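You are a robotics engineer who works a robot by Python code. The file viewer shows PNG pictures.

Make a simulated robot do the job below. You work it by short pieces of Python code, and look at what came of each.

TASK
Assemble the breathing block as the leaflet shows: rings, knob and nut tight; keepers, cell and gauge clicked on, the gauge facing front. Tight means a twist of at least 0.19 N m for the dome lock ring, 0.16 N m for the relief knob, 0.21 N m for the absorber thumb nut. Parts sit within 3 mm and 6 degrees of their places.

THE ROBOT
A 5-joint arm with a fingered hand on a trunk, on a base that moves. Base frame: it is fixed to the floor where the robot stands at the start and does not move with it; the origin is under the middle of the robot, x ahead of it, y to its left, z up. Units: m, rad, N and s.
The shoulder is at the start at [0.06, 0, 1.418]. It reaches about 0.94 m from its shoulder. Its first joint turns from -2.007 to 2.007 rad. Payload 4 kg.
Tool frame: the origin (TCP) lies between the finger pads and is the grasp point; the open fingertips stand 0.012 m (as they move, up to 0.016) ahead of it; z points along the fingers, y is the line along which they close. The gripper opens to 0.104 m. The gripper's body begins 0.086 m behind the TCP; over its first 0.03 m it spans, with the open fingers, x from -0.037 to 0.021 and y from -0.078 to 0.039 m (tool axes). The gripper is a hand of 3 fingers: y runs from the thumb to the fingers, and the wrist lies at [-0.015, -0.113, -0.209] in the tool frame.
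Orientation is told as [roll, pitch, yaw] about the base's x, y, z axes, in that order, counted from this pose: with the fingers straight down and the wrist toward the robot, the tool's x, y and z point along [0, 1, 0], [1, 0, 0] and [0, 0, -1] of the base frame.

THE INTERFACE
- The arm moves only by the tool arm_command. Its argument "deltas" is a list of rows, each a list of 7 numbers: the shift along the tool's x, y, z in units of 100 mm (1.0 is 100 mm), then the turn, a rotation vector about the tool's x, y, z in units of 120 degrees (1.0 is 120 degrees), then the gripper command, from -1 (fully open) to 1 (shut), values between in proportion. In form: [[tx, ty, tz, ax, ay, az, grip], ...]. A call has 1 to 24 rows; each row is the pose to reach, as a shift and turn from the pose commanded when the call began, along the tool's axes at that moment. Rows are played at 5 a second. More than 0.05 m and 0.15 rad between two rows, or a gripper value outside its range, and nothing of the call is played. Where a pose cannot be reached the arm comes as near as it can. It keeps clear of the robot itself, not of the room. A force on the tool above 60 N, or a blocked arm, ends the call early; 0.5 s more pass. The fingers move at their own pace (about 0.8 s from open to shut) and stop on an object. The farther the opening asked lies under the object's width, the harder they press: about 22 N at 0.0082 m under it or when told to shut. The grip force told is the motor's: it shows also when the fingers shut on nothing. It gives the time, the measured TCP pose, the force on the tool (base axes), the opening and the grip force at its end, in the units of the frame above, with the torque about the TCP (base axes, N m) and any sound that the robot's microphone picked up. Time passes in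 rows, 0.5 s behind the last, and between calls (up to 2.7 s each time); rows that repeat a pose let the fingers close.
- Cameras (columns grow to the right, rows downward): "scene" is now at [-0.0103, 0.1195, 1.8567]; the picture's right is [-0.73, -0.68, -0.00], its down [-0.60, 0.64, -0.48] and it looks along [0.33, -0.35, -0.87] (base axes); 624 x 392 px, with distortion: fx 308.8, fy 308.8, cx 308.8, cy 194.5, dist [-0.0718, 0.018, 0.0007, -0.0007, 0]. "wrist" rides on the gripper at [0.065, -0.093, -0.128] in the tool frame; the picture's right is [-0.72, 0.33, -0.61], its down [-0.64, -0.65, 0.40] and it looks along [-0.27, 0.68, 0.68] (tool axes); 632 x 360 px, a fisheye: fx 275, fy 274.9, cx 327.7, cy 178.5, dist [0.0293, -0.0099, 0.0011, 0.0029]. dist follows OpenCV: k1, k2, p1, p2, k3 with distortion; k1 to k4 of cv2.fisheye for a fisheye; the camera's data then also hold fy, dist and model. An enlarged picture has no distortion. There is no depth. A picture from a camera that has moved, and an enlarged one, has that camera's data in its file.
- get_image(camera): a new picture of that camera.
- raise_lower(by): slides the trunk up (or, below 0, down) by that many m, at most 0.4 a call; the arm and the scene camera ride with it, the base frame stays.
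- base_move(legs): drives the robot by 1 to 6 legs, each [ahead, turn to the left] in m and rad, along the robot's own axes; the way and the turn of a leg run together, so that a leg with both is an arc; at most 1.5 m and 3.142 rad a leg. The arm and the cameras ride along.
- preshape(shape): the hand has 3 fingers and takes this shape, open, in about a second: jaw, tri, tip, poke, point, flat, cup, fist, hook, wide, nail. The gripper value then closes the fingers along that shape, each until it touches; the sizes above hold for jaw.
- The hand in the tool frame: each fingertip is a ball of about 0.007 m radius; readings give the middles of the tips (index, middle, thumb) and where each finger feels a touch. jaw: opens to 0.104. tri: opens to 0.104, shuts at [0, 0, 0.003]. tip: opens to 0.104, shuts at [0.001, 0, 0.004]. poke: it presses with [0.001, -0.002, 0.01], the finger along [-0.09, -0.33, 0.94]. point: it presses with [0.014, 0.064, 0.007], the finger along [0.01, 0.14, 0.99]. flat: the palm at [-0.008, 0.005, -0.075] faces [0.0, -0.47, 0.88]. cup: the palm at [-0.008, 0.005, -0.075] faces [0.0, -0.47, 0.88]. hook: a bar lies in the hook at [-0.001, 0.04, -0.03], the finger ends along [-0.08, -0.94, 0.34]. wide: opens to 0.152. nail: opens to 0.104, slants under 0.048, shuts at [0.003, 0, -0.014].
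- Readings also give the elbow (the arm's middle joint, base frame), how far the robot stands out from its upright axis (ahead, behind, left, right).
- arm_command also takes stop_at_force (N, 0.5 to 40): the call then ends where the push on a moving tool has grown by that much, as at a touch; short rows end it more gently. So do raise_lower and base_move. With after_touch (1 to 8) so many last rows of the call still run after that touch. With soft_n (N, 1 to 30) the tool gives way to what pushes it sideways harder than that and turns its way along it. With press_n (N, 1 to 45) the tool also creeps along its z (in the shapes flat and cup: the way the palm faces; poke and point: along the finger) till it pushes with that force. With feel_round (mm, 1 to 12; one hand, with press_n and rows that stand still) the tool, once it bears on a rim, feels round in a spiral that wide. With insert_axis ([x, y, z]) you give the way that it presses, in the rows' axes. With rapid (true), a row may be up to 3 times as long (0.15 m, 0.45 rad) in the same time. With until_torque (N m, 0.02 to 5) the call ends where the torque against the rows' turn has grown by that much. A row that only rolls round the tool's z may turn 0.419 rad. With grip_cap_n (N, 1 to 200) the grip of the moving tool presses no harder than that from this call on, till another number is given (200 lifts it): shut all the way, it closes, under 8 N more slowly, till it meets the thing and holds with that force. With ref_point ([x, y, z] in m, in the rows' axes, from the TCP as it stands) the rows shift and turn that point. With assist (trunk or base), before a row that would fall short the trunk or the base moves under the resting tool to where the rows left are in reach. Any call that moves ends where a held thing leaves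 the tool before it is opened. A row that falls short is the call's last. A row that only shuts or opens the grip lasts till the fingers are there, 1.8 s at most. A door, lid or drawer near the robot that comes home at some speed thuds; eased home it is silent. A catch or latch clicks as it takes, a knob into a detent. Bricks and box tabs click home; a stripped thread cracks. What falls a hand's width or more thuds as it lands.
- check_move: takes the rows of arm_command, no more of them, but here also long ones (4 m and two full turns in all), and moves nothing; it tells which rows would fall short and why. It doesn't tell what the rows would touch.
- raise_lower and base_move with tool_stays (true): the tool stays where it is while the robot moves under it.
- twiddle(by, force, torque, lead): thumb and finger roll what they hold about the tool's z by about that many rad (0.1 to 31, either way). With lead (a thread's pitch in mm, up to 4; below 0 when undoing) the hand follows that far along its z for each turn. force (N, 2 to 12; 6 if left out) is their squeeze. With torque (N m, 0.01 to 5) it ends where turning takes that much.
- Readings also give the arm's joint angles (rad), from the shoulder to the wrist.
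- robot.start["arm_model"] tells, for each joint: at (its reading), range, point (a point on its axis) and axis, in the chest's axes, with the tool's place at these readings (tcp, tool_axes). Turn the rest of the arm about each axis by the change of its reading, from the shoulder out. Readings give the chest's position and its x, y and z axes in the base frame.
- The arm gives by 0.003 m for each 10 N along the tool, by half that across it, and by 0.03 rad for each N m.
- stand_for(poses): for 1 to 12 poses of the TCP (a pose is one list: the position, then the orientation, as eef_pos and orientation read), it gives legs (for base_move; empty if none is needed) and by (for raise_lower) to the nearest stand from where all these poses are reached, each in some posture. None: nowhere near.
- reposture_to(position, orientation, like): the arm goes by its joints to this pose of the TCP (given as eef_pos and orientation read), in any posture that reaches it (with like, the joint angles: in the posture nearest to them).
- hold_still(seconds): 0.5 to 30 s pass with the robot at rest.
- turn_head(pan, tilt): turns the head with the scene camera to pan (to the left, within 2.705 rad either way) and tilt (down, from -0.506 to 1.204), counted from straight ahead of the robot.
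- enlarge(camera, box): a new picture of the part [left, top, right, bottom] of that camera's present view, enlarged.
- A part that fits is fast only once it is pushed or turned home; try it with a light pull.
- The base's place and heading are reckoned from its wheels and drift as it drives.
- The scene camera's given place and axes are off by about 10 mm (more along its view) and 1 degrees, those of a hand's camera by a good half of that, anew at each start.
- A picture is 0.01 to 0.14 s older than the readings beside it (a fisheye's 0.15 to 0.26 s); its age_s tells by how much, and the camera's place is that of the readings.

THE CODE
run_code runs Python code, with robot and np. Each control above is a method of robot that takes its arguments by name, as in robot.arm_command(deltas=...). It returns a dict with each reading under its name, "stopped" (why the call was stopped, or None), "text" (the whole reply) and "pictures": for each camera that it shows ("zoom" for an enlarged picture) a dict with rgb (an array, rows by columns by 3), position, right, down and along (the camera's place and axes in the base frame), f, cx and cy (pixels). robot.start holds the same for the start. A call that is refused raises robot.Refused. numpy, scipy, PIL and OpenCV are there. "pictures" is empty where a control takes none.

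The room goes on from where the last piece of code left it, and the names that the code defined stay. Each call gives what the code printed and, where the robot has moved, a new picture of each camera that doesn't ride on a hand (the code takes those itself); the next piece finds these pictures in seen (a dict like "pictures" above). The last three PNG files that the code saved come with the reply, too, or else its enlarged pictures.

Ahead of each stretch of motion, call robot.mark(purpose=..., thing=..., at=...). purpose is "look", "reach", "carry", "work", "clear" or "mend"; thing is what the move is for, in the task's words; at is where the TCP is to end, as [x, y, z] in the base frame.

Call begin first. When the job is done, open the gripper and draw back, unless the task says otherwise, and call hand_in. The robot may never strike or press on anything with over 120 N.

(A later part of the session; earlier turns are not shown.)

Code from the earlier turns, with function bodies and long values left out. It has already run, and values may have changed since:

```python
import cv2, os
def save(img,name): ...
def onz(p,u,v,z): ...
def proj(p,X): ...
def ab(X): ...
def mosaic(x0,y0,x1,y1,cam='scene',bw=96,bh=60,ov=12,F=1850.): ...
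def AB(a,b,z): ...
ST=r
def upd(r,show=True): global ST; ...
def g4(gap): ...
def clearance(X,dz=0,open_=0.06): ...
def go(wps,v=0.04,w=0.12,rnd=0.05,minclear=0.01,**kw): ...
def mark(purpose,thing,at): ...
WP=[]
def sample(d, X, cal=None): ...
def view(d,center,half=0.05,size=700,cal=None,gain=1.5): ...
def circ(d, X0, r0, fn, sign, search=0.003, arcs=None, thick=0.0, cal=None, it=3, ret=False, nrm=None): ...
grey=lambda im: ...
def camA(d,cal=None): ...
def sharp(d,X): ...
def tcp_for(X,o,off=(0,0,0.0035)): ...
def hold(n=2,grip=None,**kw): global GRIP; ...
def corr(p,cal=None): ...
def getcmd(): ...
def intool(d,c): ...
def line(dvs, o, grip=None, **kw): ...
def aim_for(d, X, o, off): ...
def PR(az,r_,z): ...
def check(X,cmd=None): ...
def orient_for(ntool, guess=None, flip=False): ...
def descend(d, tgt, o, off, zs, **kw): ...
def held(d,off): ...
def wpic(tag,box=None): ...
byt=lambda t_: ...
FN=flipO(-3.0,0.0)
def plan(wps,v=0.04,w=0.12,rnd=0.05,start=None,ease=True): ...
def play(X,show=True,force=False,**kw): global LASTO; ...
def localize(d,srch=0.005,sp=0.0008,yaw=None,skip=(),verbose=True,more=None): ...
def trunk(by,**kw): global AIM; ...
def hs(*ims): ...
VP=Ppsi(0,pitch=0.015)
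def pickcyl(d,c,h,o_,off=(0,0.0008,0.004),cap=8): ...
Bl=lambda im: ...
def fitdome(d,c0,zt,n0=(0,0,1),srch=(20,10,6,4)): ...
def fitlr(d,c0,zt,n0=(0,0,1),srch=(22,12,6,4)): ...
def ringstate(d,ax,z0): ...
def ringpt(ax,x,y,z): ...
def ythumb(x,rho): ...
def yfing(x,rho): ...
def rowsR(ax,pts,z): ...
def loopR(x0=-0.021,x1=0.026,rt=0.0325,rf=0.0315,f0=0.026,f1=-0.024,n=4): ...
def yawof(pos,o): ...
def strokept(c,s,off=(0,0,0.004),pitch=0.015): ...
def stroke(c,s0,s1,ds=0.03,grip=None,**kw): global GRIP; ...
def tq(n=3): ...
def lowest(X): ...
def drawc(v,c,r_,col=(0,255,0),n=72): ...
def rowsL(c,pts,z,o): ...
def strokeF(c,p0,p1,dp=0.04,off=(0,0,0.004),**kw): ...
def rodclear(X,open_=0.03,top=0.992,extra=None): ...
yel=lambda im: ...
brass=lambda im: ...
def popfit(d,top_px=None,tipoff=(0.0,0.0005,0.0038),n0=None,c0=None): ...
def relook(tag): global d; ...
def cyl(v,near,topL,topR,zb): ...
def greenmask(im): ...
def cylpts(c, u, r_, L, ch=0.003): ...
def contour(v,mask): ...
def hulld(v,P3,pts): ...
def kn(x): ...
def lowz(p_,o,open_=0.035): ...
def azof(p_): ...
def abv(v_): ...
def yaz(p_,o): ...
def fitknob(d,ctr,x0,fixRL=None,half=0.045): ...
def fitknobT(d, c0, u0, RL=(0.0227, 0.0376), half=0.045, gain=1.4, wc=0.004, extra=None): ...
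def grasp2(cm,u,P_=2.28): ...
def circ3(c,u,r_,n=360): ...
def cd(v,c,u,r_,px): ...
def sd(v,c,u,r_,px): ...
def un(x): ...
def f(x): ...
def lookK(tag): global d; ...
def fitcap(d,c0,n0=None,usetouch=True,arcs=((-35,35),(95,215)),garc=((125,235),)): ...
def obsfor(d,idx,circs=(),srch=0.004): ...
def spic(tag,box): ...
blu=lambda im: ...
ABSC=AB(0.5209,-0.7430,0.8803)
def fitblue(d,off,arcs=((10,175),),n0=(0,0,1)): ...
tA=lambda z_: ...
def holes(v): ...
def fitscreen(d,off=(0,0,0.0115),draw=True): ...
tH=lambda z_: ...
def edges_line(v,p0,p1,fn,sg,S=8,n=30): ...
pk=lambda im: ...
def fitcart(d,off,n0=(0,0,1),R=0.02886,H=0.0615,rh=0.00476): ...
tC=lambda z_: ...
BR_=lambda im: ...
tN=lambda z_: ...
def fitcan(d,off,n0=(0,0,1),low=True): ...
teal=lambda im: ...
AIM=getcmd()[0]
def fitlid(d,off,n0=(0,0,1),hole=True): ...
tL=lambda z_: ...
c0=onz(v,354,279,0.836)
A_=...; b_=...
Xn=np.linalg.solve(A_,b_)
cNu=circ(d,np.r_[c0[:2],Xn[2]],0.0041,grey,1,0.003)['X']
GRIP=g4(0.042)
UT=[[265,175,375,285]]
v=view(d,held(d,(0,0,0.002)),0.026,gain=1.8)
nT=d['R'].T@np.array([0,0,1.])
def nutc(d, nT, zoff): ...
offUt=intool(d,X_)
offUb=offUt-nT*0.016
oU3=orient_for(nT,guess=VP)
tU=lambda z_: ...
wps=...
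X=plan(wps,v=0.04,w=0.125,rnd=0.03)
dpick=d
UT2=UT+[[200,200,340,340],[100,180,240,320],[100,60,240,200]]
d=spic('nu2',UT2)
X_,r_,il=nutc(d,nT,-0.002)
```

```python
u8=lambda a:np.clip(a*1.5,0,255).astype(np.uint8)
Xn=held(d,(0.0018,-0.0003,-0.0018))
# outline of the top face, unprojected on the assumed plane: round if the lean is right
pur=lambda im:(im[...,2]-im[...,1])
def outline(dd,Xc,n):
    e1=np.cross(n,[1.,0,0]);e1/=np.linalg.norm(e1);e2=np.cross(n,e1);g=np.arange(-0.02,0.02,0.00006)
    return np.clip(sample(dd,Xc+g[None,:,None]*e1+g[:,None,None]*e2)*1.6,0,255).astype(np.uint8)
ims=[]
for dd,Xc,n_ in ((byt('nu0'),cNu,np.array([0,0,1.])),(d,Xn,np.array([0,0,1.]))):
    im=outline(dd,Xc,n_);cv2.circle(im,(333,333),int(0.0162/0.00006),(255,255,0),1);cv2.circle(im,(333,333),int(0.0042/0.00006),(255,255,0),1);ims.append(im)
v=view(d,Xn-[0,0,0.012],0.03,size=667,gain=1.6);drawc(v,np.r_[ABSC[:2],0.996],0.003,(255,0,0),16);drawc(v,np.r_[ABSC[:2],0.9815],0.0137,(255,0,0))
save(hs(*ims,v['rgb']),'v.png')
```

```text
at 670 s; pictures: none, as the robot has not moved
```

View /workdir/runs/start0/v.png

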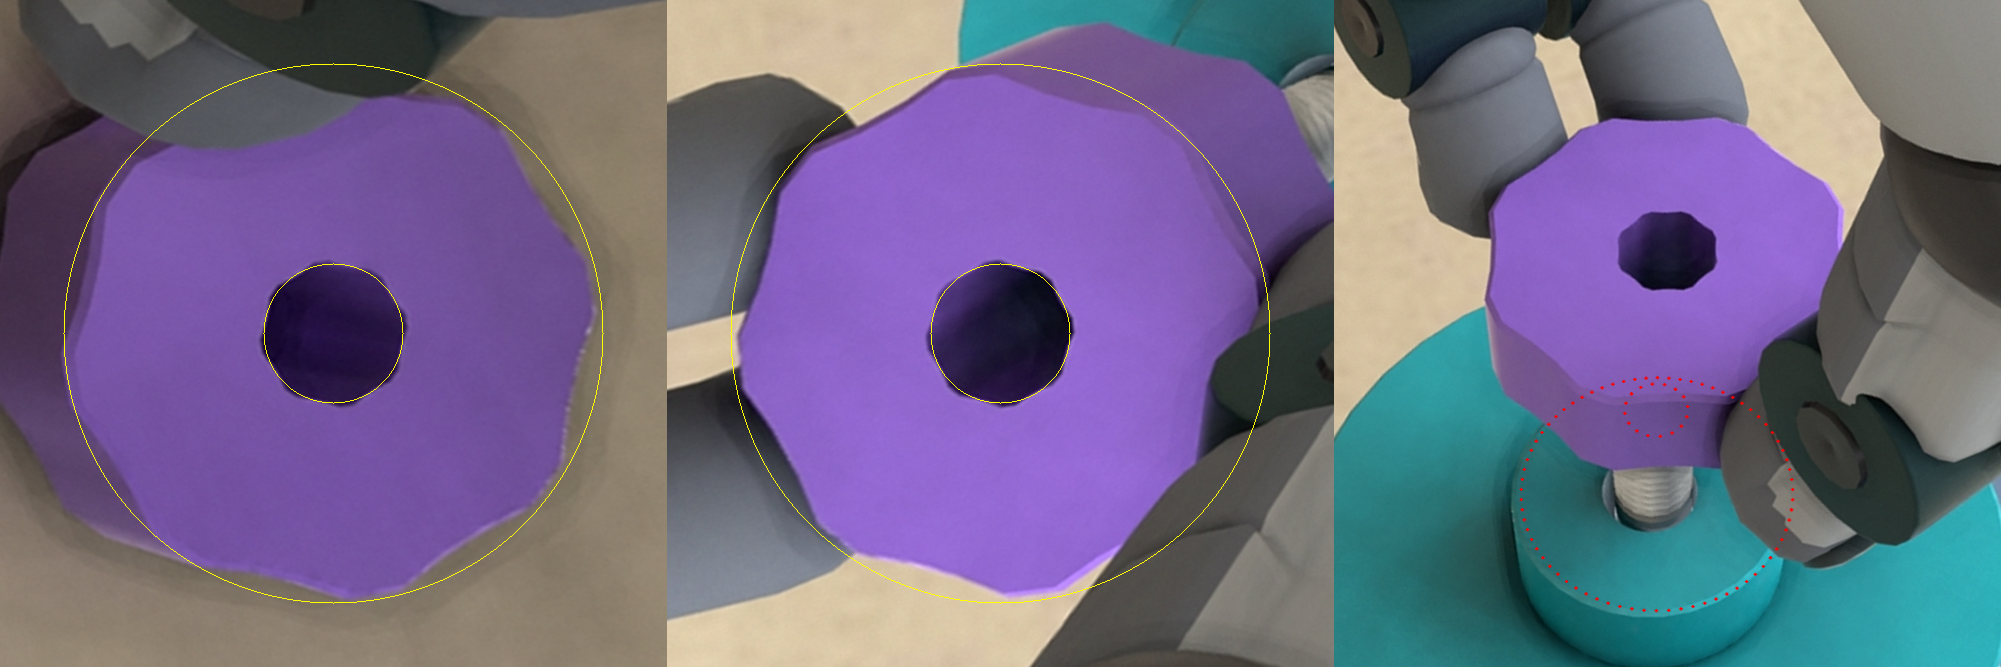

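```python
offUt=np.array([0.0018,-0.0003,-0.0018]);offUb=offUt-nT*0.016
RODC=ABSC+(AB(0.0003,0,0)-AB(0,0,0))
r=descend(d,RODC,oU3,offUb,[1.001,0.998,0.996,0.994,0.992,0.990,0.987,0.984],stop_at_force=2.5)
d=spic('nu3',UT2);x=localize(d,skip=('in','out','ah0','ah1','ah2','ah3','ah4'))
X_,r_,il=nutc(d,nT,-0.002);print(intool(d,X_),r_,il,ab(held(d,intool(d,X_)-nT*0.016)-np.r_[RODC[:2],0.996])*1000,ST['mean force'])
v=view(d,X_-[0,0,0.012],0.03,size=667,gain=1.6);drawc(v,np.r_[RODC[:2],0.9815],0.0137,(255,0,0))
im=outline(d,X_,np.array([0,0,1.]));cv2.circle(im,(333,333),int(0.0162/0.00006),(255,255,0),1);save(hs(v['rgb'],im),'v.png')
```

```text
t 672.6 ab [ 0.5216 -0.7444  1.    ] o [0.089, 0.002, -1.565] F [-2.6, -1.8, 1.8] T [0.01, -0.01, 0.03] gap 0.0265 gf 7.0 stop stopped in row 8: the force on the tool changed by as much as was asked; the commanded pose now lies on the row's line, as far along as the tool got {'touch': [[0.0078, 0.0154, 0.0042], [-0.0067, 0.0137, 0.0042], [0.0023, -0.016, 0.0032]], "joints allow a turn about the tool's z of": [0.0, 0.0], 'stopped in row 8': "the force on the tool changed by as much as was asked; the commanded pose now lies on the row's line, as far along as the tool got"}
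   meas-aim mm [ 0.6 -1.1  2.1]
pnp nu3 n 11 rot [-0.1 -0.6 -1.9] shift ab [-2.35  0.94 -0.47] res med/max 0.18 0.42
  used [4, 5, 6, 7, 8, 12, 13, 14, 15, 17, 18]
[ 0.0014  0.0006 -0.0019] 0.004249828872044811 1.0 [-0.1891 -0.9869 -9.9759] [-1.54, -1.27, 0.37]
at 673 s; pictures: scene, v.png
```

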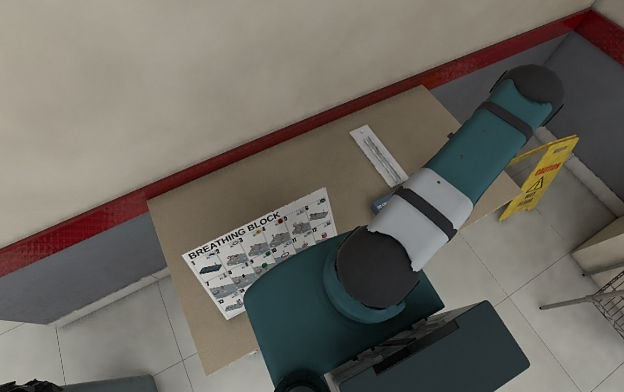

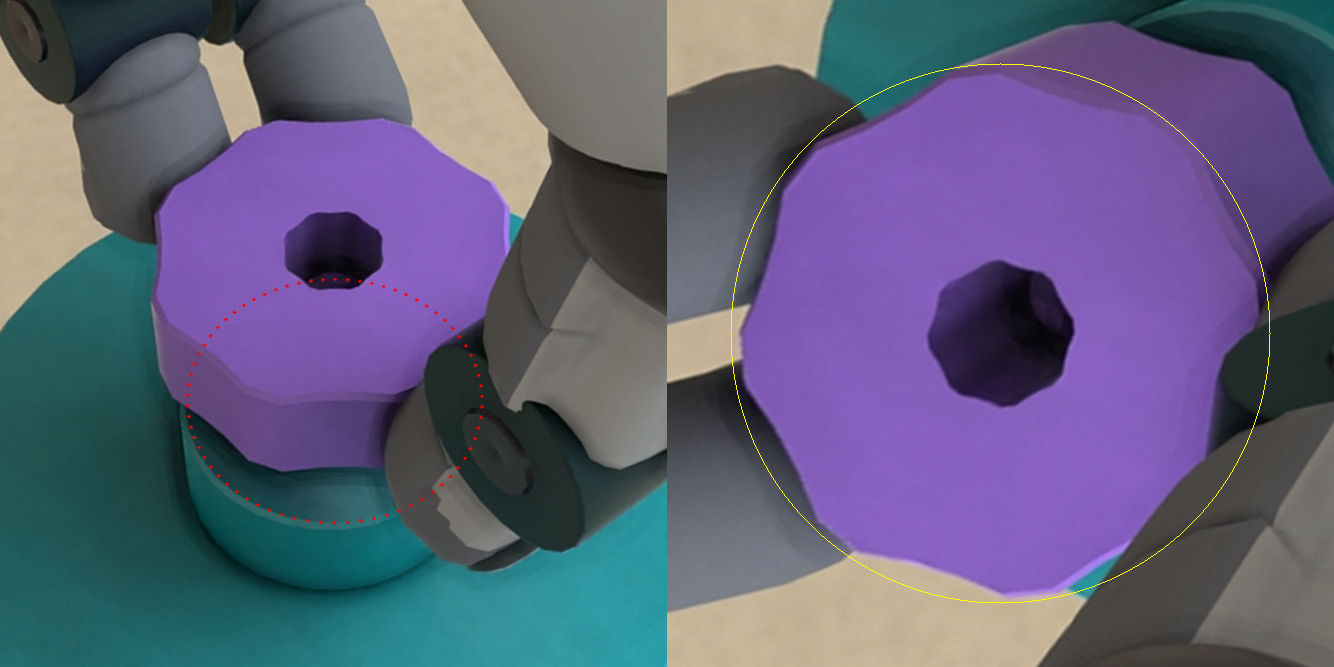

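```python
pA=AIM.copy();mark('reach','absorber thumb nut',np.r_[pA[:2],1.0])
hold(1,grip=g4(0.046),grip_cap_n=200)
r=go([(pA+[0,0,0.026],VP,GRIP)],v=0.02)
upd(robot.preshape(shape='tip'));GRIP=-1.0
d=wpic('nu4',[[250,190,360,300]]+UT2[1:]);x=localize(d,skip=('in','out','ah0','ah1','ah2','ah3','ah4'))
def nutz(d,z0):
    o=circ(d,np.r_[RODC[:2],z0],0.0042,grey,1,0.003);oc=camA(d)[0];u=o['X']-oc;t=((RODC-oc)[:2]@u[:2])/(u[:2]@u[:2]);X_=oc+u*t
    print('nut top',ab(X_-RODC).round(4),round(X_[2],4),round(o['r']*t,5),o['inl']);return X_
Xn=nutz(d,1.002)
v=view(d,Xn-[0,0,0.012],0.03,size=667,gain=1.6);drawc(v,np.r_[RODC[:2],0.9815],0.0137,(255,0,0))
im=outline(d,Xn,np.array([0,0,1.]));cv2.circle(im,(333,333),int(0.0162/0.00006),(255,255,0),1);save(hs(v['rgb'],im),'v.png')
```

```text
t 674.3 ab [ 0.5211 -0.7448  1.0003] o [0.089, 0.002, -1.565] F [0.1, -0.1, 0.2] T [-0.04, 0.02, 0.02] gap 0.0452 gf 0.1 stop None {'mean force': [-1.12, -0.71, 0.7], "joints allow a turn about the tool's z of": [0.0, 0.0]}
t 675.5 ab [ 0.5202 -0.7442  1.0252] o [0.001, -0.016, -1.442] F [-0.4, -0.3, -0.6] T [0.0, -0.03, 0.0] gap 0.0454 gf 0.0 stop None {"joints allow a turn about the tool's z of": [0.0, 0.0]}
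   meas-aim mm [-0.9 -1.2 -0.6]
t 676.4 ab [ 0.5203 -0.7442  1.0248] o [0.003, -0.016, -1.444] F [-0.6, 0.5, 0.3] T [-0.04, -0.03, 0.01] gap 0.0984 gf 0.1 stop None {}
pnp nu4 n 11 rot [ 0.4 -0.2 -0.7] shift ab [-1.97  1.37 -0.28] res med/max 0.12 0.46
  used [4, 5, 6, 7, 8, 12, 13, 14, 15, 17, 18]
nut top [-0.      0.      0.1231] 1.0034 0.0042 1.0
at 676 s; pictures: scene, v.png
```

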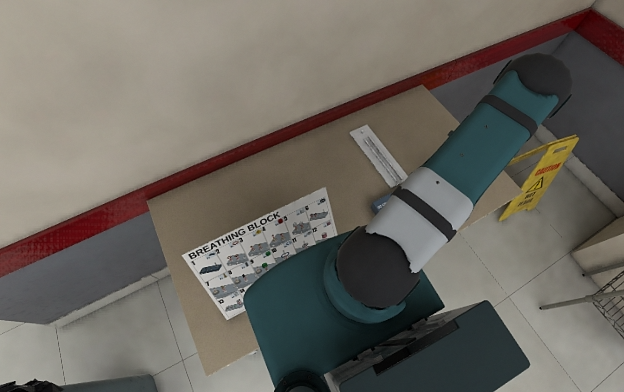

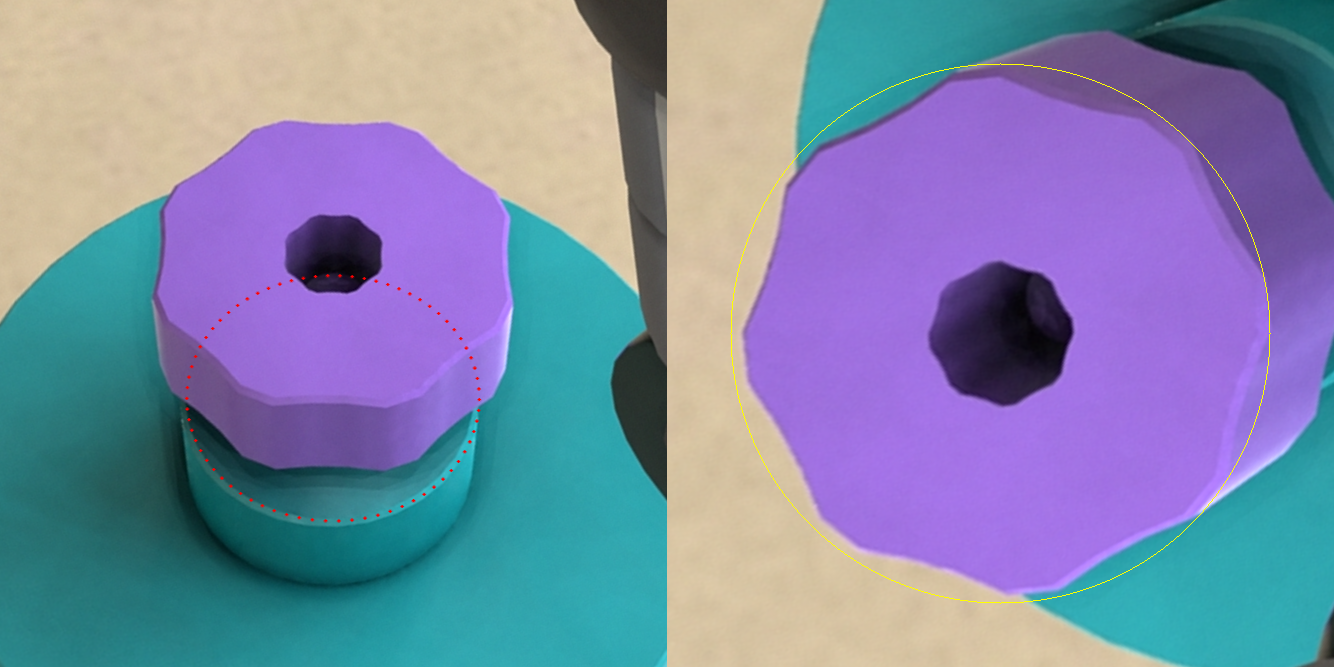

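```python
a0=aim_for(d,np.r_[RODC[:2],0.998],VP,(0.0004,-0.0005,0.0033));print(ab(a0))
r=go([(a0+[0,0,0.014],VP,g4(0.05)),(a0,VP,g4(0.04))],v=0.012)
mark('work','absorber thumb nut',a0-[0,0,0.006])
def twid(**kw):
    global AIM
    r=robot.twiddle(**kw);print({k_:v_ for k_,v_ in r.items() if k_ not in('text','pictures','chest axes','joint angles','elbow','stands out','chest position','trunk travel left (down, up)','robot x, y, heading','head pan, tilt')});upd(r,False);AIM=getcmd()[0];return r
twid(by=6.3,force=6,torque=0.15,lead=2)
d=wpic('nu5',UT2);x=localize(d,skip=('in','out','ah0','ah1','ah2','ah3','ah4'));Xn=nutz(d,1.0014)
v=view(d,Xn-[0,0,0.012],0.03,size=667,gain=1.6);save(v['rgb'],'v.png')
```

```text
[ 0.5226 -0.7426  1.0018]
t 677.7 ab [ 0.5229 -0.7431  1.0026] o [0.002, -0.017, -1.442] F [-0.5, -0.5, -0.2] T [-0.01, 0.03, 0.0] gap 0.0418 gf 2.4 stop None {"joints allow a turn about the tool's z of": [0.0, 0.0]}
   meas-aim mm [ 0.4 -0.6  0.8]
{'stopped': None, 't': 700.8, 'eef_pos': [0.3816, -0.8256, 0.9993], 'orientation': [0.002, -0.017, -1.442], 'force': [-0.5, 0.1, -1.0], 'mean force': [-0.21, 0.47, 0.07], 'torque': [-0.02, 0.02, -0.01], 'finger_gap': 0.0307, 'gripper_force': 0.1, 'shape': 'tip', 'fingertips': [[0.0069, 0.0246, 0.0039], [-0.009, -0.0037, -0.0505], [-0.0082, -0.0223, 0.0028]], 'fingers rolled': 6.318, 'strokes': 10}
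pnp nu5 n 11 rot [0.3 0.1 0.3] shift ab [-2.01 -0.02 -0.43] res med/max 0.13 0.43
  used [4, 5, 6, 7, 8, 12, 13, 14, 15, 17, 18]
nut top [-0.0001  0.      0.1212] 1.0015 0.00422 1.0
at 701 s; pictures: scene, v.png
```

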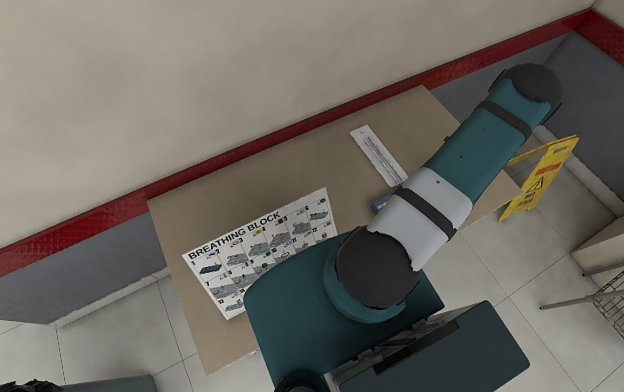

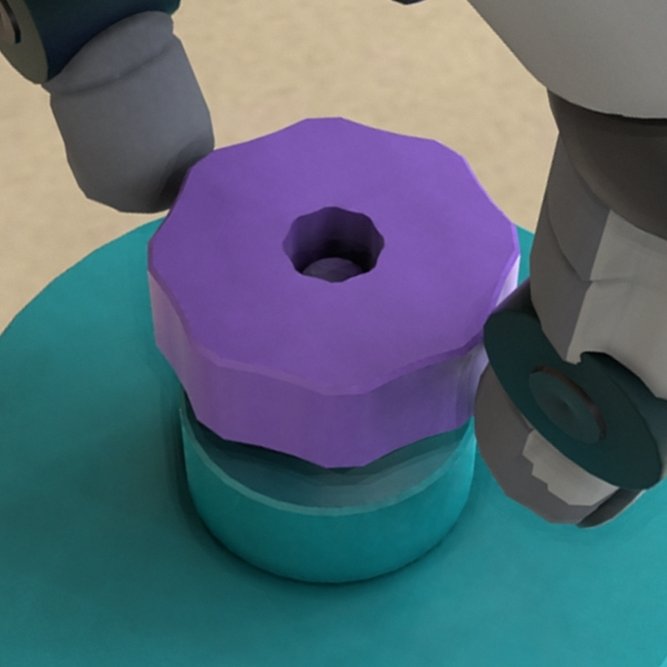

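```python
twid(by=19,force=8,torque=0.12,lead=2)
d=wpic('nu6',UT2);x=localize(d,skip=('in','out','ah0','ah1','ah2','ah3','ah4'));Xn=nutz(d,0.998)
v=view(d,Xn-[0,0,0.012],0.03,size=667,gain=1.6);save(v['rgb'],'v.png')
```

```text
{'stopped': 'the twist at the wrist rose to the torque asked for', 't': 739.1, 'eef_pos': [0.3814, -0.8255, 0.9956], 'orientation': [0.0, -0.019, -1.44], 'force': [0.3, 0.6, 0.2], 'mean force': [-0.06, 0.82, -0.02], 'torque': [-0.04, -0.05, -0.02], 'finger_gap': 0.0317, 'gripper_force': 0.1, 'shape': 'tip', 'fingertips': [[-0.0011, 0.0251, 0.0039], [-0.009, -0.0037, -0.0505], [0.001, -0.0236, 0.0027]], 'fingers rolled': 13.177, 'strokes': 18}
pnp nu6 n 11 rot [ 0.7 -0.4  0.6] shift ab [-1.1   1.14 -0.35] res med/max 0.07 0.48
  used [4, 5, 6, 7, 8, 12, 13, 14, 15, 17, 18]
nut top [-0.0001  0.      0.1178] 0.9981 0.00421 0.9583333333333334
at 739 s; pictures: scene, v.png
```

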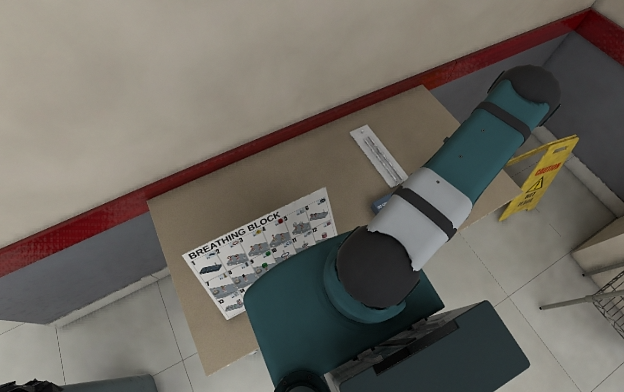

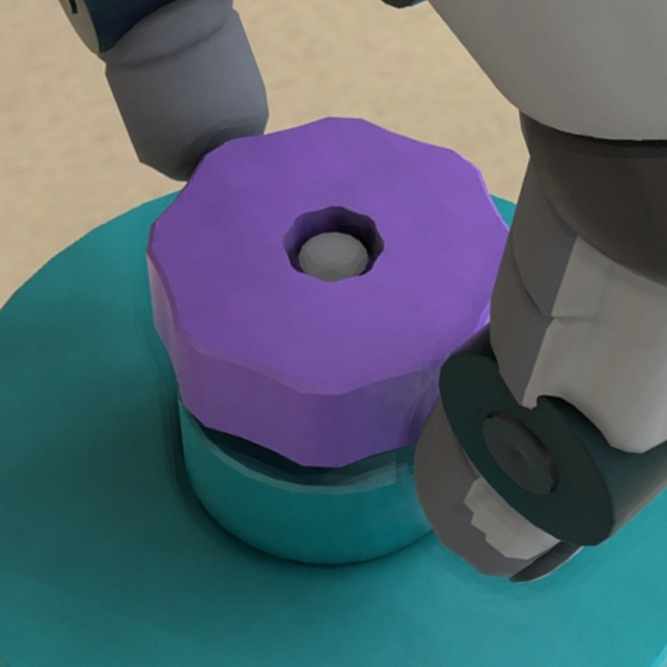

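View /workdir/runs/start0/leaf.png

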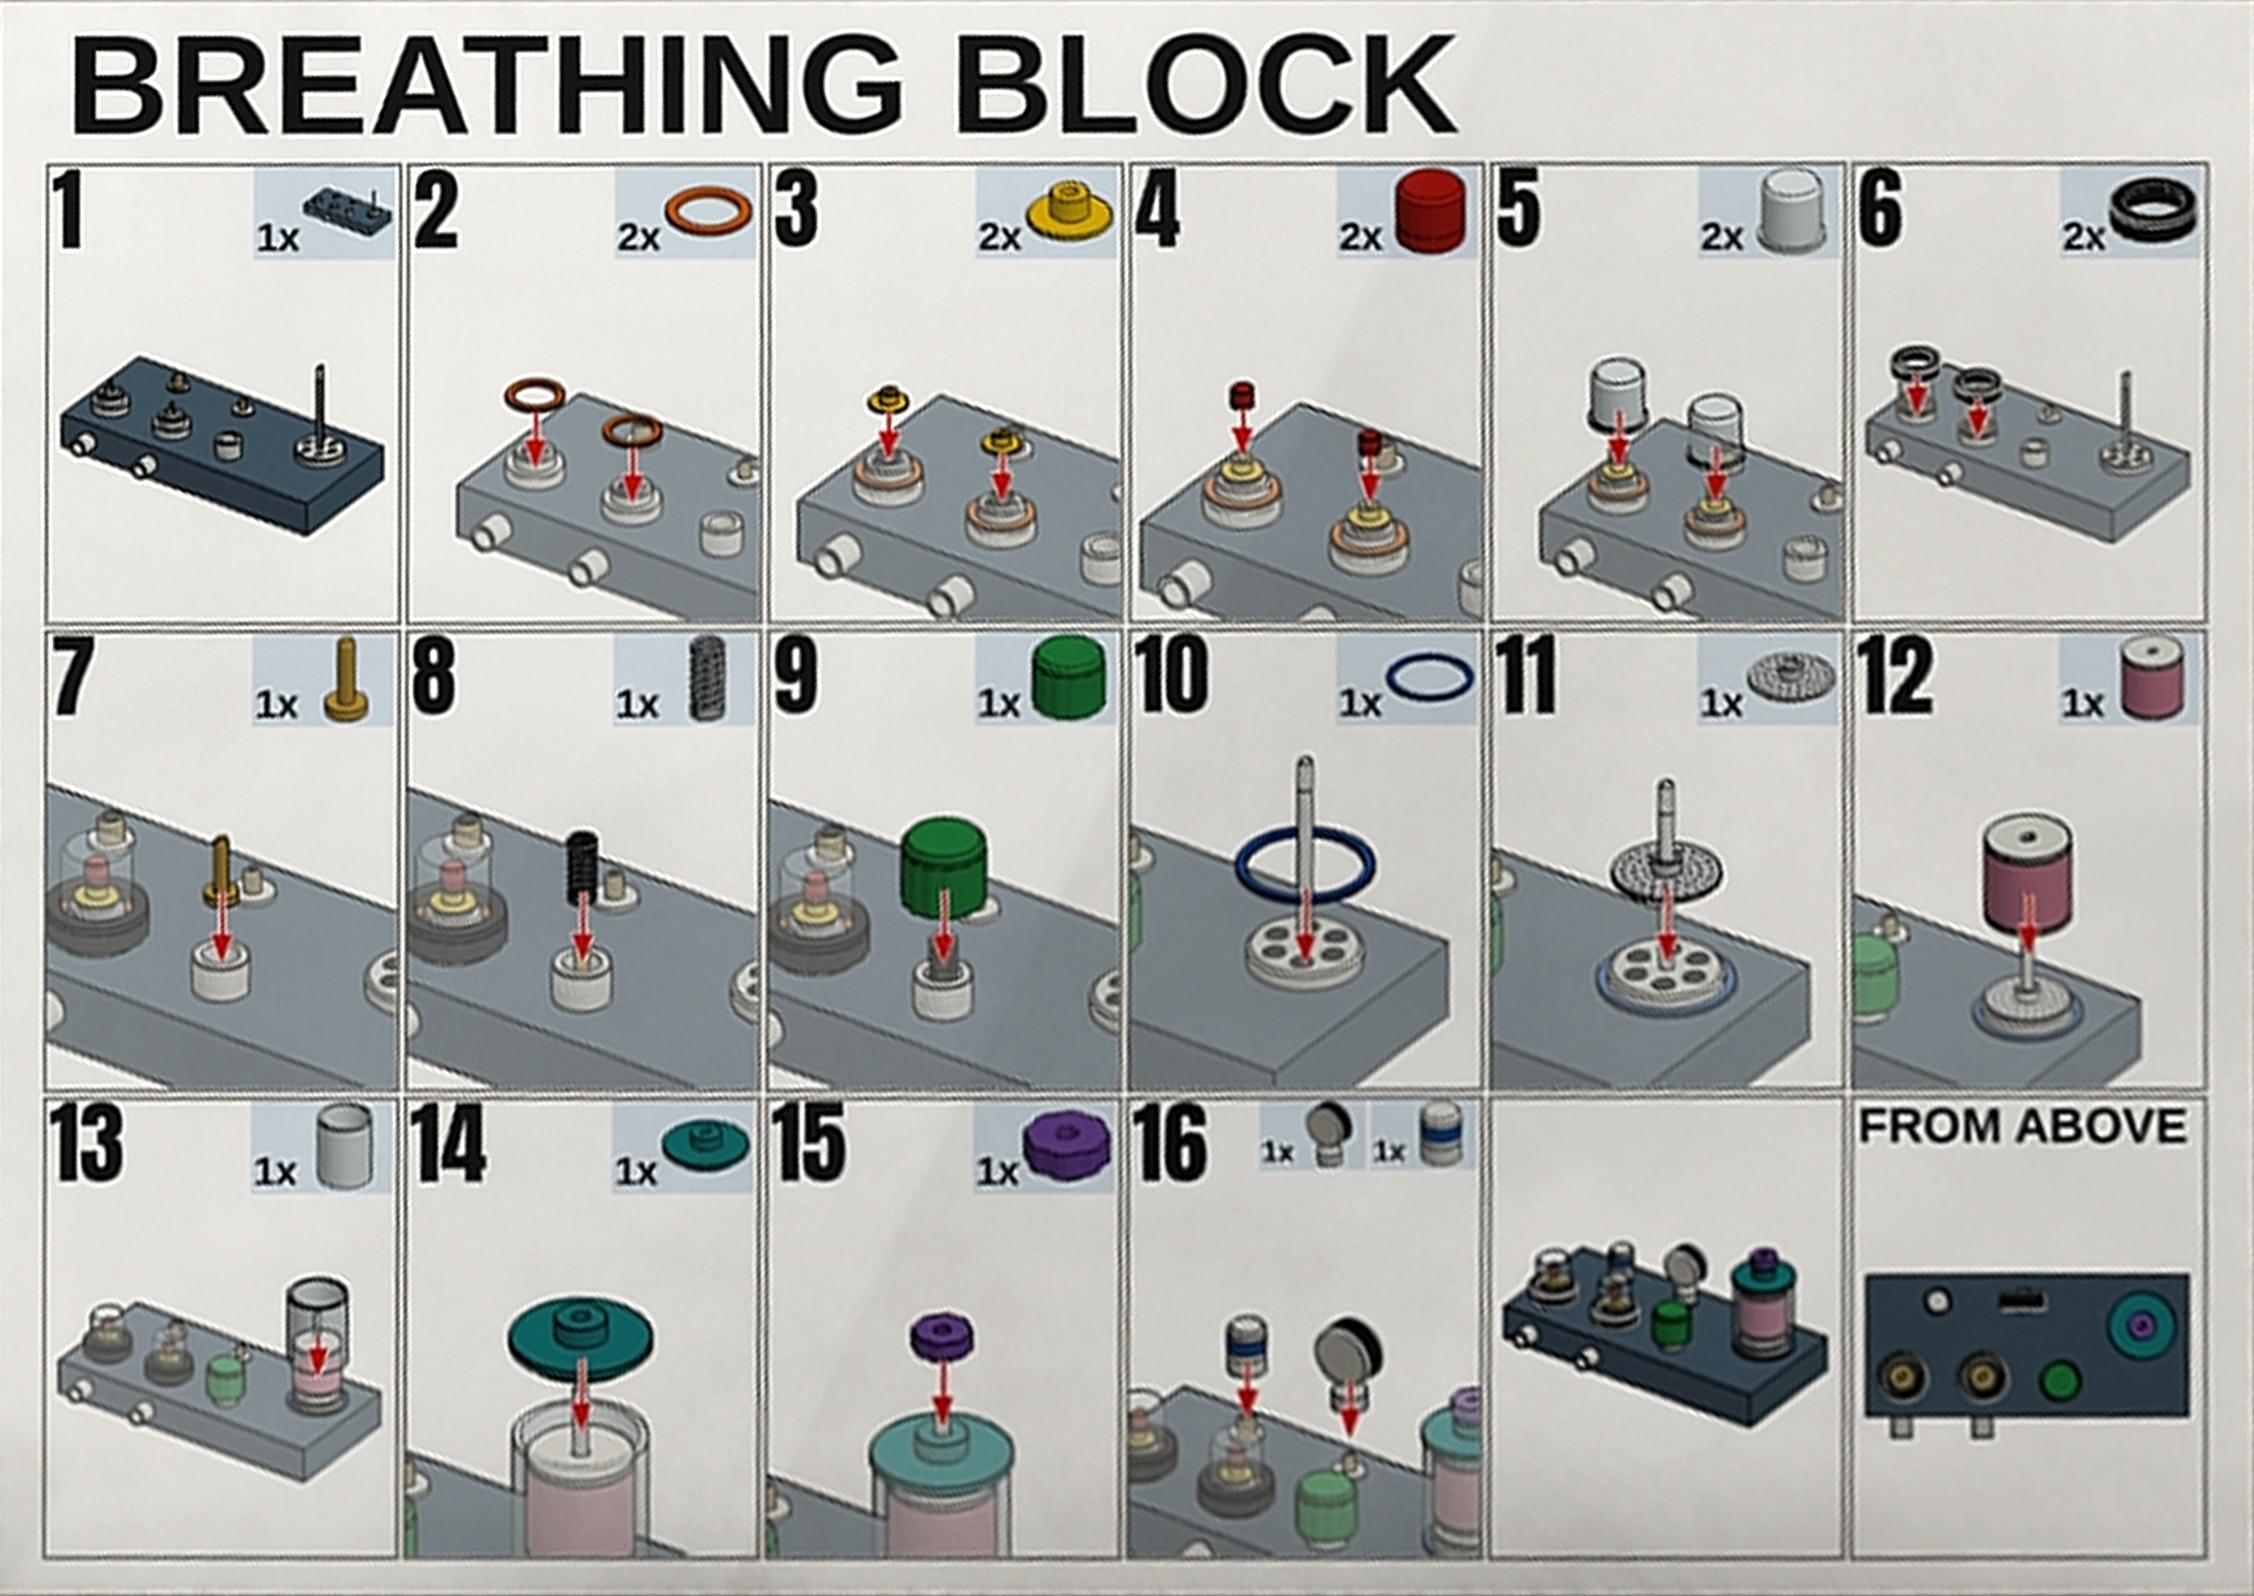

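```python
import inspect
LASTO=VP
pc,Rc=getcmd(); cN=pc+Rc@[0,0,0.004]; print(ab(cN))
mark('work','absorber thumb nut',pc)
r=hold(1,grip=1.0,grip_cap_n=14);print(ST['fingertips'])
r=stroke(cN,0,0.06,ds=0.015,until_torque=0.27)
T=tq(2)
```

```text
[ 0.5222 -0.7433  0.9919]
t 740.2 ab [ 0.5211 -0.7443  0.9952] o [0.0, -0.019, -1.44] F [-0.4, 0.2, 0.4] T [-0.02, -0.02, -0.03] gap 0.0257 gf 14.3 stop None {'mean force': [-0.15, -0.02, -0.02], 'touch': [[0.0005, 0.0158, 0.0038], None, [-0.0002, -0.015, 0.003]], "joints allow a turn about the tool's z of": [0.0, 0.0]}
[[0.0003, 0.0196, 0.0045], [-0.008, -0.0043, -0.0516], [0.0012, -0.0199, 0.0033]]
t 741.3 ab [ 0.5216 -0.7441  0.995 ] o [0.058, -0.015, -1.522] F [-1.6, -0.1, -0.3] T [-0.01, 0.01, 0.0] gap 0.0261 gf 14.1 stop None {'touch': [[0.0011, 0.0157, 0.0043], None, [-0.001, -0.0151, 0.0034]], "joints allow a turn about the tool's z of": [0.0, 0.0]}
   meas-aim mm [-0.4 -0.8 -0.9]
   tips [[0.0006, 0.0204, 0.0044], [-0.0075, -0.0025, -0.0583], [-0.0004, -0.0203, 0.0029]]
[[0.0, 0.01, 0.02], [0.02, 0.0, 0.04]] [0.01  0.005 0.03 ] [-1.19, 0.5, 0.1] [-1.7, 0.4, 0.3]
at 742 s; pictures: scene
```

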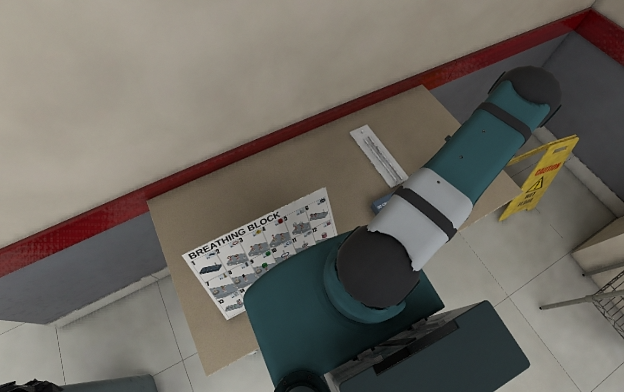

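```python
r=stroke(cN,0.06,0.12,ds=0.015,until_torque=0.22)
T=tq(2)
```

```text
t 743.4 ab [ 0.5219 -0.7438  0.9953] o [0.121, -0.012, -1.606] F [-2.0, 1.1, -0.7] T [0.02, -0.05, 0.12] gap 0.0252 gf 13.9 stop None {'touch': [[0.0006, 0.0153, 0.0042], None, [-0.0023, -0.0155, 0.0032]], "joints allow a turn about the tool's z of": [0.0, 0.0]}
   meas-aim mm [ 0.2 -0.5 -0.5]
   tips [[0.0018, 0.0191, 0.0041], [-0.008, -0.0015, -0.0595], [-0.0033, -0.0198, 0.0031]]
[[-0.02, 0.02, 0.08], [0.01, 0.02, 0.2]] [-0.005  0.02   0.14 ] [-1.89, 1.9, -0.04] [-2.4, 2.3, -1.1]
at 744 s; pictures: scene
```

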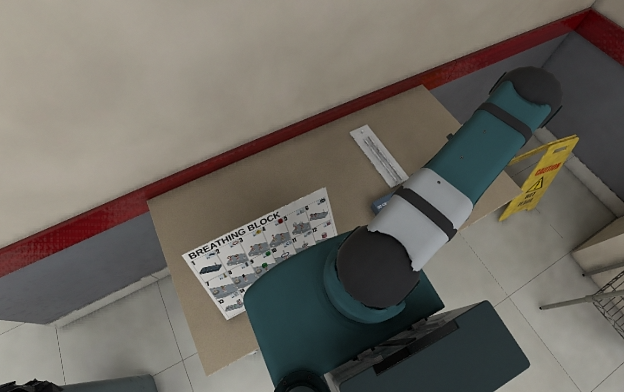

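```python
r=stroke(cN,0.12,0.165,ds=0.015,until_torque=0.2)
T=tq(3)
```

```text
t 745.6 ab [ 0.5236 -0.7422  0.9961] o [0.165, -0.014, -1.662] F [-3.3, -1.3, 0.3] T [0.0, 0.01, 0.21] gap 0.0243 gf 13.2 stop None {'touch': [[-0.0017, 0.0162, 0.0041], None, [-0.0007, -0.0152, 0.0028]], "joints allow a turn about the tool's z of": [0.0, 0.0]}
   meas-aim mm [2.  1.1 0.3]
   tips [[0.0003, 0.0202, 0.0043], [-0.008, -0.0015, -0.0595], [-0.0012, -0.02, 0.0029]]
[[0.02, 0.0, 0.18], [-0.04, 0.03, 0.22], [-0.01, 0.08, 0.2]] [-0.01   0.037  0.2  ] [-4.06, -0.94, 0.23] [-4.4, -1.2, 0.2]
at 747 s; pictures: scene
```

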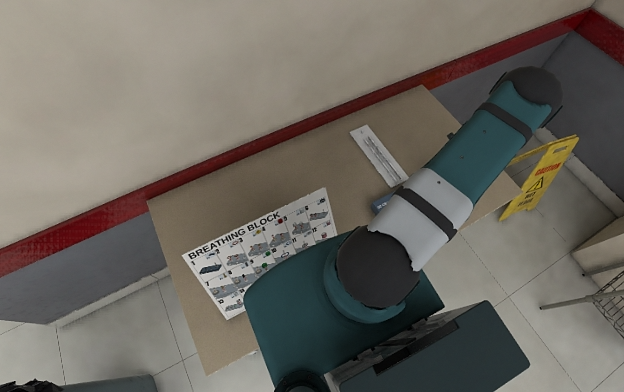

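```python
r=stroke(cN,0.165,0.195,ds=0.015,until_torque=0.16)
T=tq(3)
```

```text
t 747.7 ab [ 0.5235 -0.7422  0.9959] o [0.199, -0.018, -1.701] F [-2.4, 0.5, -0.5] T [0.0, 0.01, 0.27] gap 0.0244 gf 14.2 stop None {'touch': [[-0.0009, 0.0154, 0.0042], None, [-0.0003, -0.0157, 0.0031]], "joints allow a turn about the tool's z of": [0.0, 0.0]}
   meas-aim mm [2.1 1.1 0.1]
   tips [[0.0003, 0.0202, 0.0043], [-0.008, -0.0015, -0.0595], [-0.0011, -0.0202, 0.0029]]
[[-0.03, 0.05, 0.29], [0.0, 0.0, 0.26], [-0.02, 0.03, 0.26]] [-0.017  0.027  0.27 ] [-1.85, -1.15, 0.15] [-2.5, -1.6, 0.3]
at 749 s; pictures: scene
```

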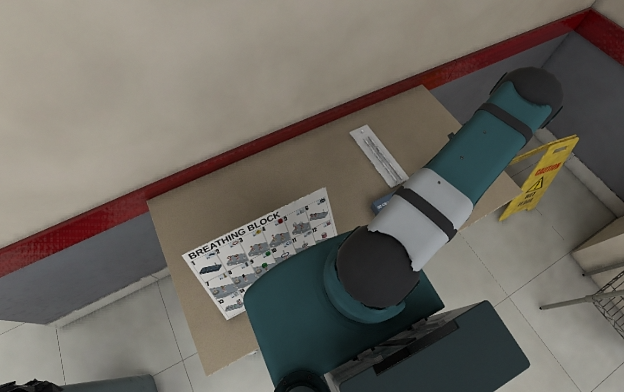

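```python
r=stroke(cN,0.195,0.212,ds=0.02,until_torque=0.16)
T=tq(3)
```

```text
t 749.6 ab [ 0.5235 -0.742   0.9957] o [0.213, -0.019, -1.72] F [-1.9, -0.8, 0.2] T [-0.06, 0.02, 0.25] gap 0.0244 gf 14.1 stop None {'touch': [[-0.0016, 0.017, 0.0044], None, [-0.0003, -0.0142, 0.0034]], "joints allow a turn about the tool's z of": [0.0, 0.0]}
   meas-aim mm [ 2.2  1.3 -0.1]
   tips [[0.0003, 0.0202, 0.0043], [-0.008, -0.0015, -0.0595], [-0.0011, -0.0202, 0.0029]]
[[-0.03, 0.01, 0.33], [-0.02, 0.02, 0.3], [-0.06, 0.04, 0.3]] [-0.037  0.023  0.31 ] [-2.0, -1.45, -0.19] [-1.8, -1.6, -0.2]
at 751 s; pictures: scene
```

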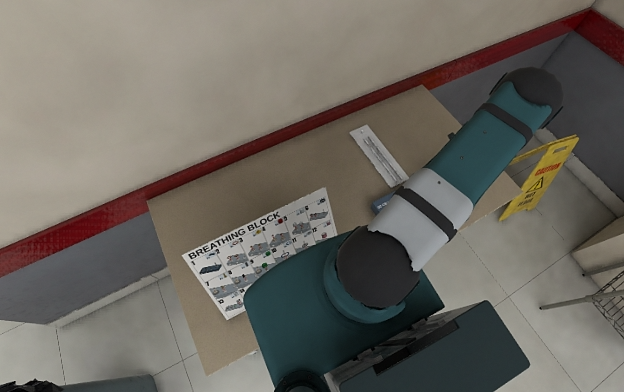

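```python
G0=AB(0.40,-0.128,0.86);C0=AB(0.40,0.06,0.84)
for nm,X in (('gauge',G0),('cell',C0)):
    L=[]
    for i,d in enumerate(WP):
        c=corr(d['raw']);uv=proj(c,X)[0];D=np.linalg.norm(X-c['position'])
        if 15<uv[0]<617 and 15<uv[1]<345: L.append((round(D,3),i,d['tag'],uv.round().tolist(),bool(sharp(d,X)),ab(c['position']).round(2).tolist()))
    for l in sorted(L)[:14]: print(nm,l)
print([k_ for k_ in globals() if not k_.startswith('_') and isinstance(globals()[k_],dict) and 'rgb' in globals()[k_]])
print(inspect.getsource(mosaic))
```

```text
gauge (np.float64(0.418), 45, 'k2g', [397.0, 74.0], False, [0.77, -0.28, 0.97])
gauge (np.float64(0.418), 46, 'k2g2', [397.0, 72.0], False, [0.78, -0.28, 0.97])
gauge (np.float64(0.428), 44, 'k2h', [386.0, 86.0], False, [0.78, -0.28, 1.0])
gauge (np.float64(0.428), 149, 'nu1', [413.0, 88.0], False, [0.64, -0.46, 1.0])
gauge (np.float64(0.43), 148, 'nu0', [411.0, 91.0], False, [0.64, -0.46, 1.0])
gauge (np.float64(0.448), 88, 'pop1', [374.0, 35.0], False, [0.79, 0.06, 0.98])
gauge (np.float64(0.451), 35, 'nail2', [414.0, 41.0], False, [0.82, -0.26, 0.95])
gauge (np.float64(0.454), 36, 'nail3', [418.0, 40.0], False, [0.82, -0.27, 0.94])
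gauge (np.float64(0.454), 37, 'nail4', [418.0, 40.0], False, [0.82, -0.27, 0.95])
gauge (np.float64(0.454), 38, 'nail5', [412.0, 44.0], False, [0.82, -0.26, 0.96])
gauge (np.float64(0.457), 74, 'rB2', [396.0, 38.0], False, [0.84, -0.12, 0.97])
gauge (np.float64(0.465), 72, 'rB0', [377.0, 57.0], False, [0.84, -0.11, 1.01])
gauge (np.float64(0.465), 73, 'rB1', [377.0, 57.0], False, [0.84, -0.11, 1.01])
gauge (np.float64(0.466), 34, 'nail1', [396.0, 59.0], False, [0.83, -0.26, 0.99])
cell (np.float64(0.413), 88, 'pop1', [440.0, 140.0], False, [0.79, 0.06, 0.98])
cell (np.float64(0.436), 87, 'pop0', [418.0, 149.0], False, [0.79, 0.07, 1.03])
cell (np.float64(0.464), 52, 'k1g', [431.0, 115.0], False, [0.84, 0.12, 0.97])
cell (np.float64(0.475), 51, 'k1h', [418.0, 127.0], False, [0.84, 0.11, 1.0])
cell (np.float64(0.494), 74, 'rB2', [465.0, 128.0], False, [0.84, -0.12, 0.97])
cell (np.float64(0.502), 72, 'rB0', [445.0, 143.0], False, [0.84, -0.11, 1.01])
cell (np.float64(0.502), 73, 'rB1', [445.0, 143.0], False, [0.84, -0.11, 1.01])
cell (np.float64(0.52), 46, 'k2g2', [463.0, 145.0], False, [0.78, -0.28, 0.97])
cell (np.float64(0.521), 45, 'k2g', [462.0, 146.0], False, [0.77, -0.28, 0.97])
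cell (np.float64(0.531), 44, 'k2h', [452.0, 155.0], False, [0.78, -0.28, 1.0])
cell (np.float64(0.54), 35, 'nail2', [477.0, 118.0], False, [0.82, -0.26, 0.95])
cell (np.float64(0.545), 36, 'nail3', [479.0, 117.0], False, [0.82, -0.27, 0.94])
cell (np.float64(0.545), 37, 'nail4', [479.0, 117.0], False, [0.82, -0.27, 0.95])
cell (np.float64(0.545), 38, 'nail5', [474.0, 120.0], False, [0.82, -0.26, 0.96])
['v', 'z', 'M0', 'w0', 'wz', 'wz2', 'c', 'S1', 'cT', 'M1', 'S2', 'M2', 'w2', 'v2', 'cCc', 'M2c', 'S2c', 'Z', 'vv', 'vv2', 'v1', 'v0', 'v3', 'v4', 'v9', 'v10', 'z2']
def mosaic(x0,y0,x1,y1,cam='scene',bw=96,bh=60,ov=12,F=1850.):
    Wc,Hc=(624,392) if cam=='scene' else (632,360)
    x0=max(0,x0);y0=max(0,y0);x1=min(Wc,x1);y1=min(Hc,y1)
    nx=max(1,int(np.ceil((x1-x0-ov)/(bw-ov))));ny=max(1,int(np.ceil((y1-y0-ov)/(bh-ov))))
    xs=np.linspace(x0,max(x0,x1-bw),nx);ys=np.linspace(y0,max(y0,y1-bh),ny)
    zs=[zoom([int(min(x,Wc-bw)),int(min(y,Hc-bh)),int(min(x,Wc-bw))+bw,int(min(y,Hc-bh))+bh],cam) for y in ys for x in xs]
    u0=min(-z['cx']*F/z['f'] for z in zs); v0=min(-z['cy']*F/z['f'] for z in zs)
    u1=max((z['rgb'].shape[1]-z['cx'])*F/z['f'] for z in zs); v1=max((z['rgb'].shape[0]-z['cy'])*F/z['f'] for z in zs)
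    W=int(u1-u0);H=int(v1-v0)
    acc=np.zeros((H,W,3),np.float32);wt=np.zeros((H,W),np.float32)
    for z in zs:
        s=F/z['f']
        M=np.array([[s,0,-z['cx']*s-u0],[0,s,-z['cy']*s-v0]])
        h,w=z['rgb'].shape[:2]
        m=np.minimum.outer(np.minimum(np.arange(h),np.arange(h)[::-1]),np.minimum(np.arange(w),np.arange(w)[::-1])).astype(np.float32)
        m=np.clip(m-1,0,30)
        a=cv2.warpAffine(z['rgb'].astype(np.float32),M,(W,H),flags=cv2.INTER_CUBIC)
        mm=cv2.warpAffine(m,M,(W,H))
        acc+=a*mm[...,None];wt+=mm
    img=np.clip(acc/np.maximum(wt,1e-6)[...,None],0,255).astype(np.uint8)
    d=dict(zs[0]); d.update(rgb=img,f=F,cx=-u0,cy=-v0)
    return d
at 751 s; pictures: none, as the robot has not moved
```

```python
ims=[]
for nm in ('M0','M1','M2','M2c','S1','S2','S2c'):
    m=globals()[nm];uv=proj(m,G0)[0];uc=proj(m,C0)[0];print(nm,m['rgb'].shape,ab(np.array(m['position'])).round(3),uv.round(),uc.round(),m['f'])
    for q_ in (uv,uc):
        if nm in('M0','M1','M2c') and 60<q_[0]<m['rgb'].shape[1]-60 and 60<q_[1]<m['rgb'].shape[0]-60:
            ims.append(cv2.resize(cv2.getRectSubPix(m['rgb'],(180,180),(float(q_[0]),float(q_[1]))),None,fx=2.5,fy=2.5,interpolation=cv2.INTER_CUBIC))
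save(hs(*ims),'a.png')
```

```text
M0 (1831, 2676, 3) [-0.032  0.116  1.857] [1081. 1068.] [ 817. 1257.] 1850.0
M1 (810, 1235, 3) [-0.084  0.22   1.848] [ 376. 1005.] [227. 519.] 1850.0
M2 (1923, 2476, 3) [ 0.263 -0.006  1.854] [1150. 1280.] [ 827. 1464.] 1850.0
M2c (1923, 2476, 3) [ 0.267 -0.011  1.844] [1132. 1290.] [ 803. 1474.] 1850.0
S1 (392, 624, 3) [-0.084  0.22   1.848] [494. 426.] [474. 352.] 308.8
S2 (392, 624, 3) [ 0.263 -0.006  1.854] [323. 287.] [269. 317.] 308.8
S2c (392, 624, 3) [ 0.267 -0.011  1.844] [320. 289.] [265. 319.] 308.8
at 751 s; pictures: none, as the robot has not moved
```

View /workdir/runs/start0/a.png

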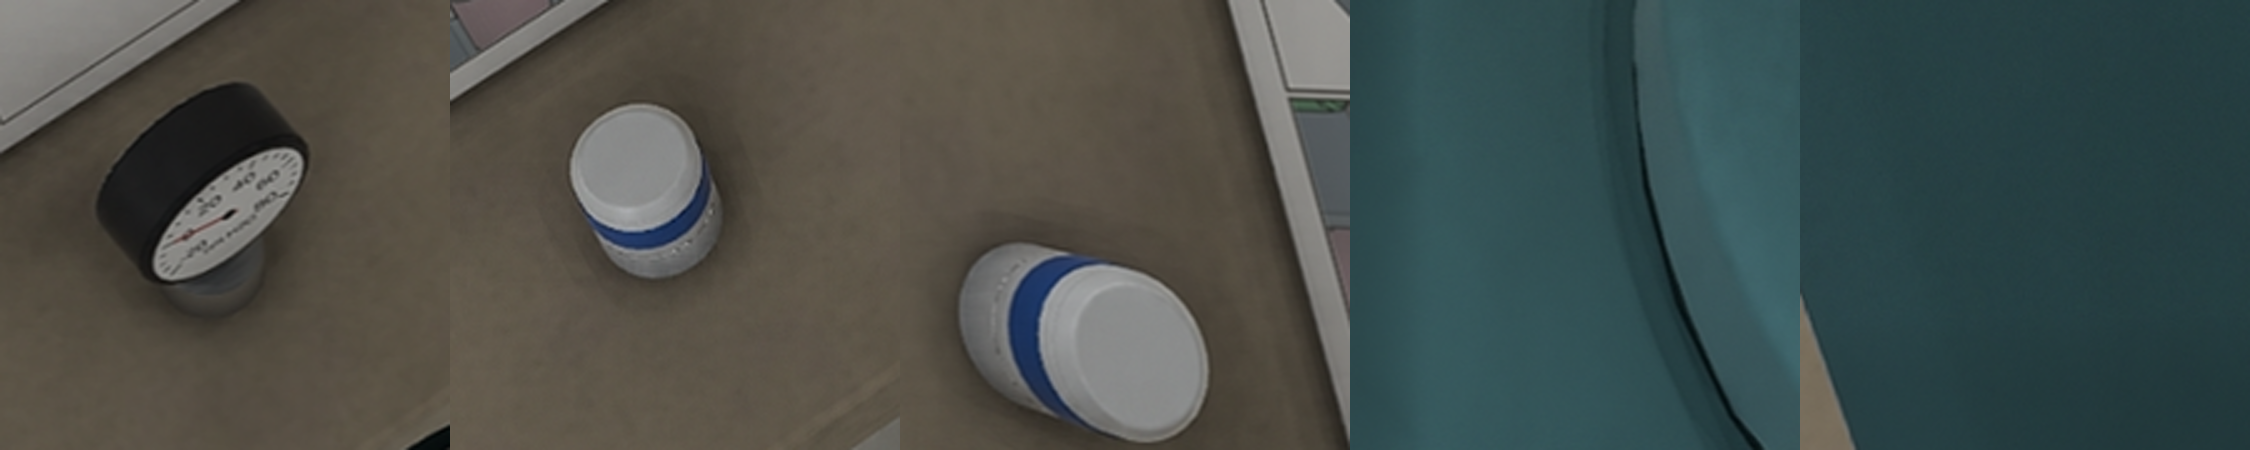

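```python
import os;print(os.getcwd(),len(ims),[i.shape for i in ims])
save(hs(*ims[:4]),'g1.png')
```

```text
/workdir/runs/start0 5 [(450, 450, 3), (450, 450, 3), (450, 450, 3), (450, 450, 3), (450, 450, 3)]
at 751 s; pictures: g1.png
```

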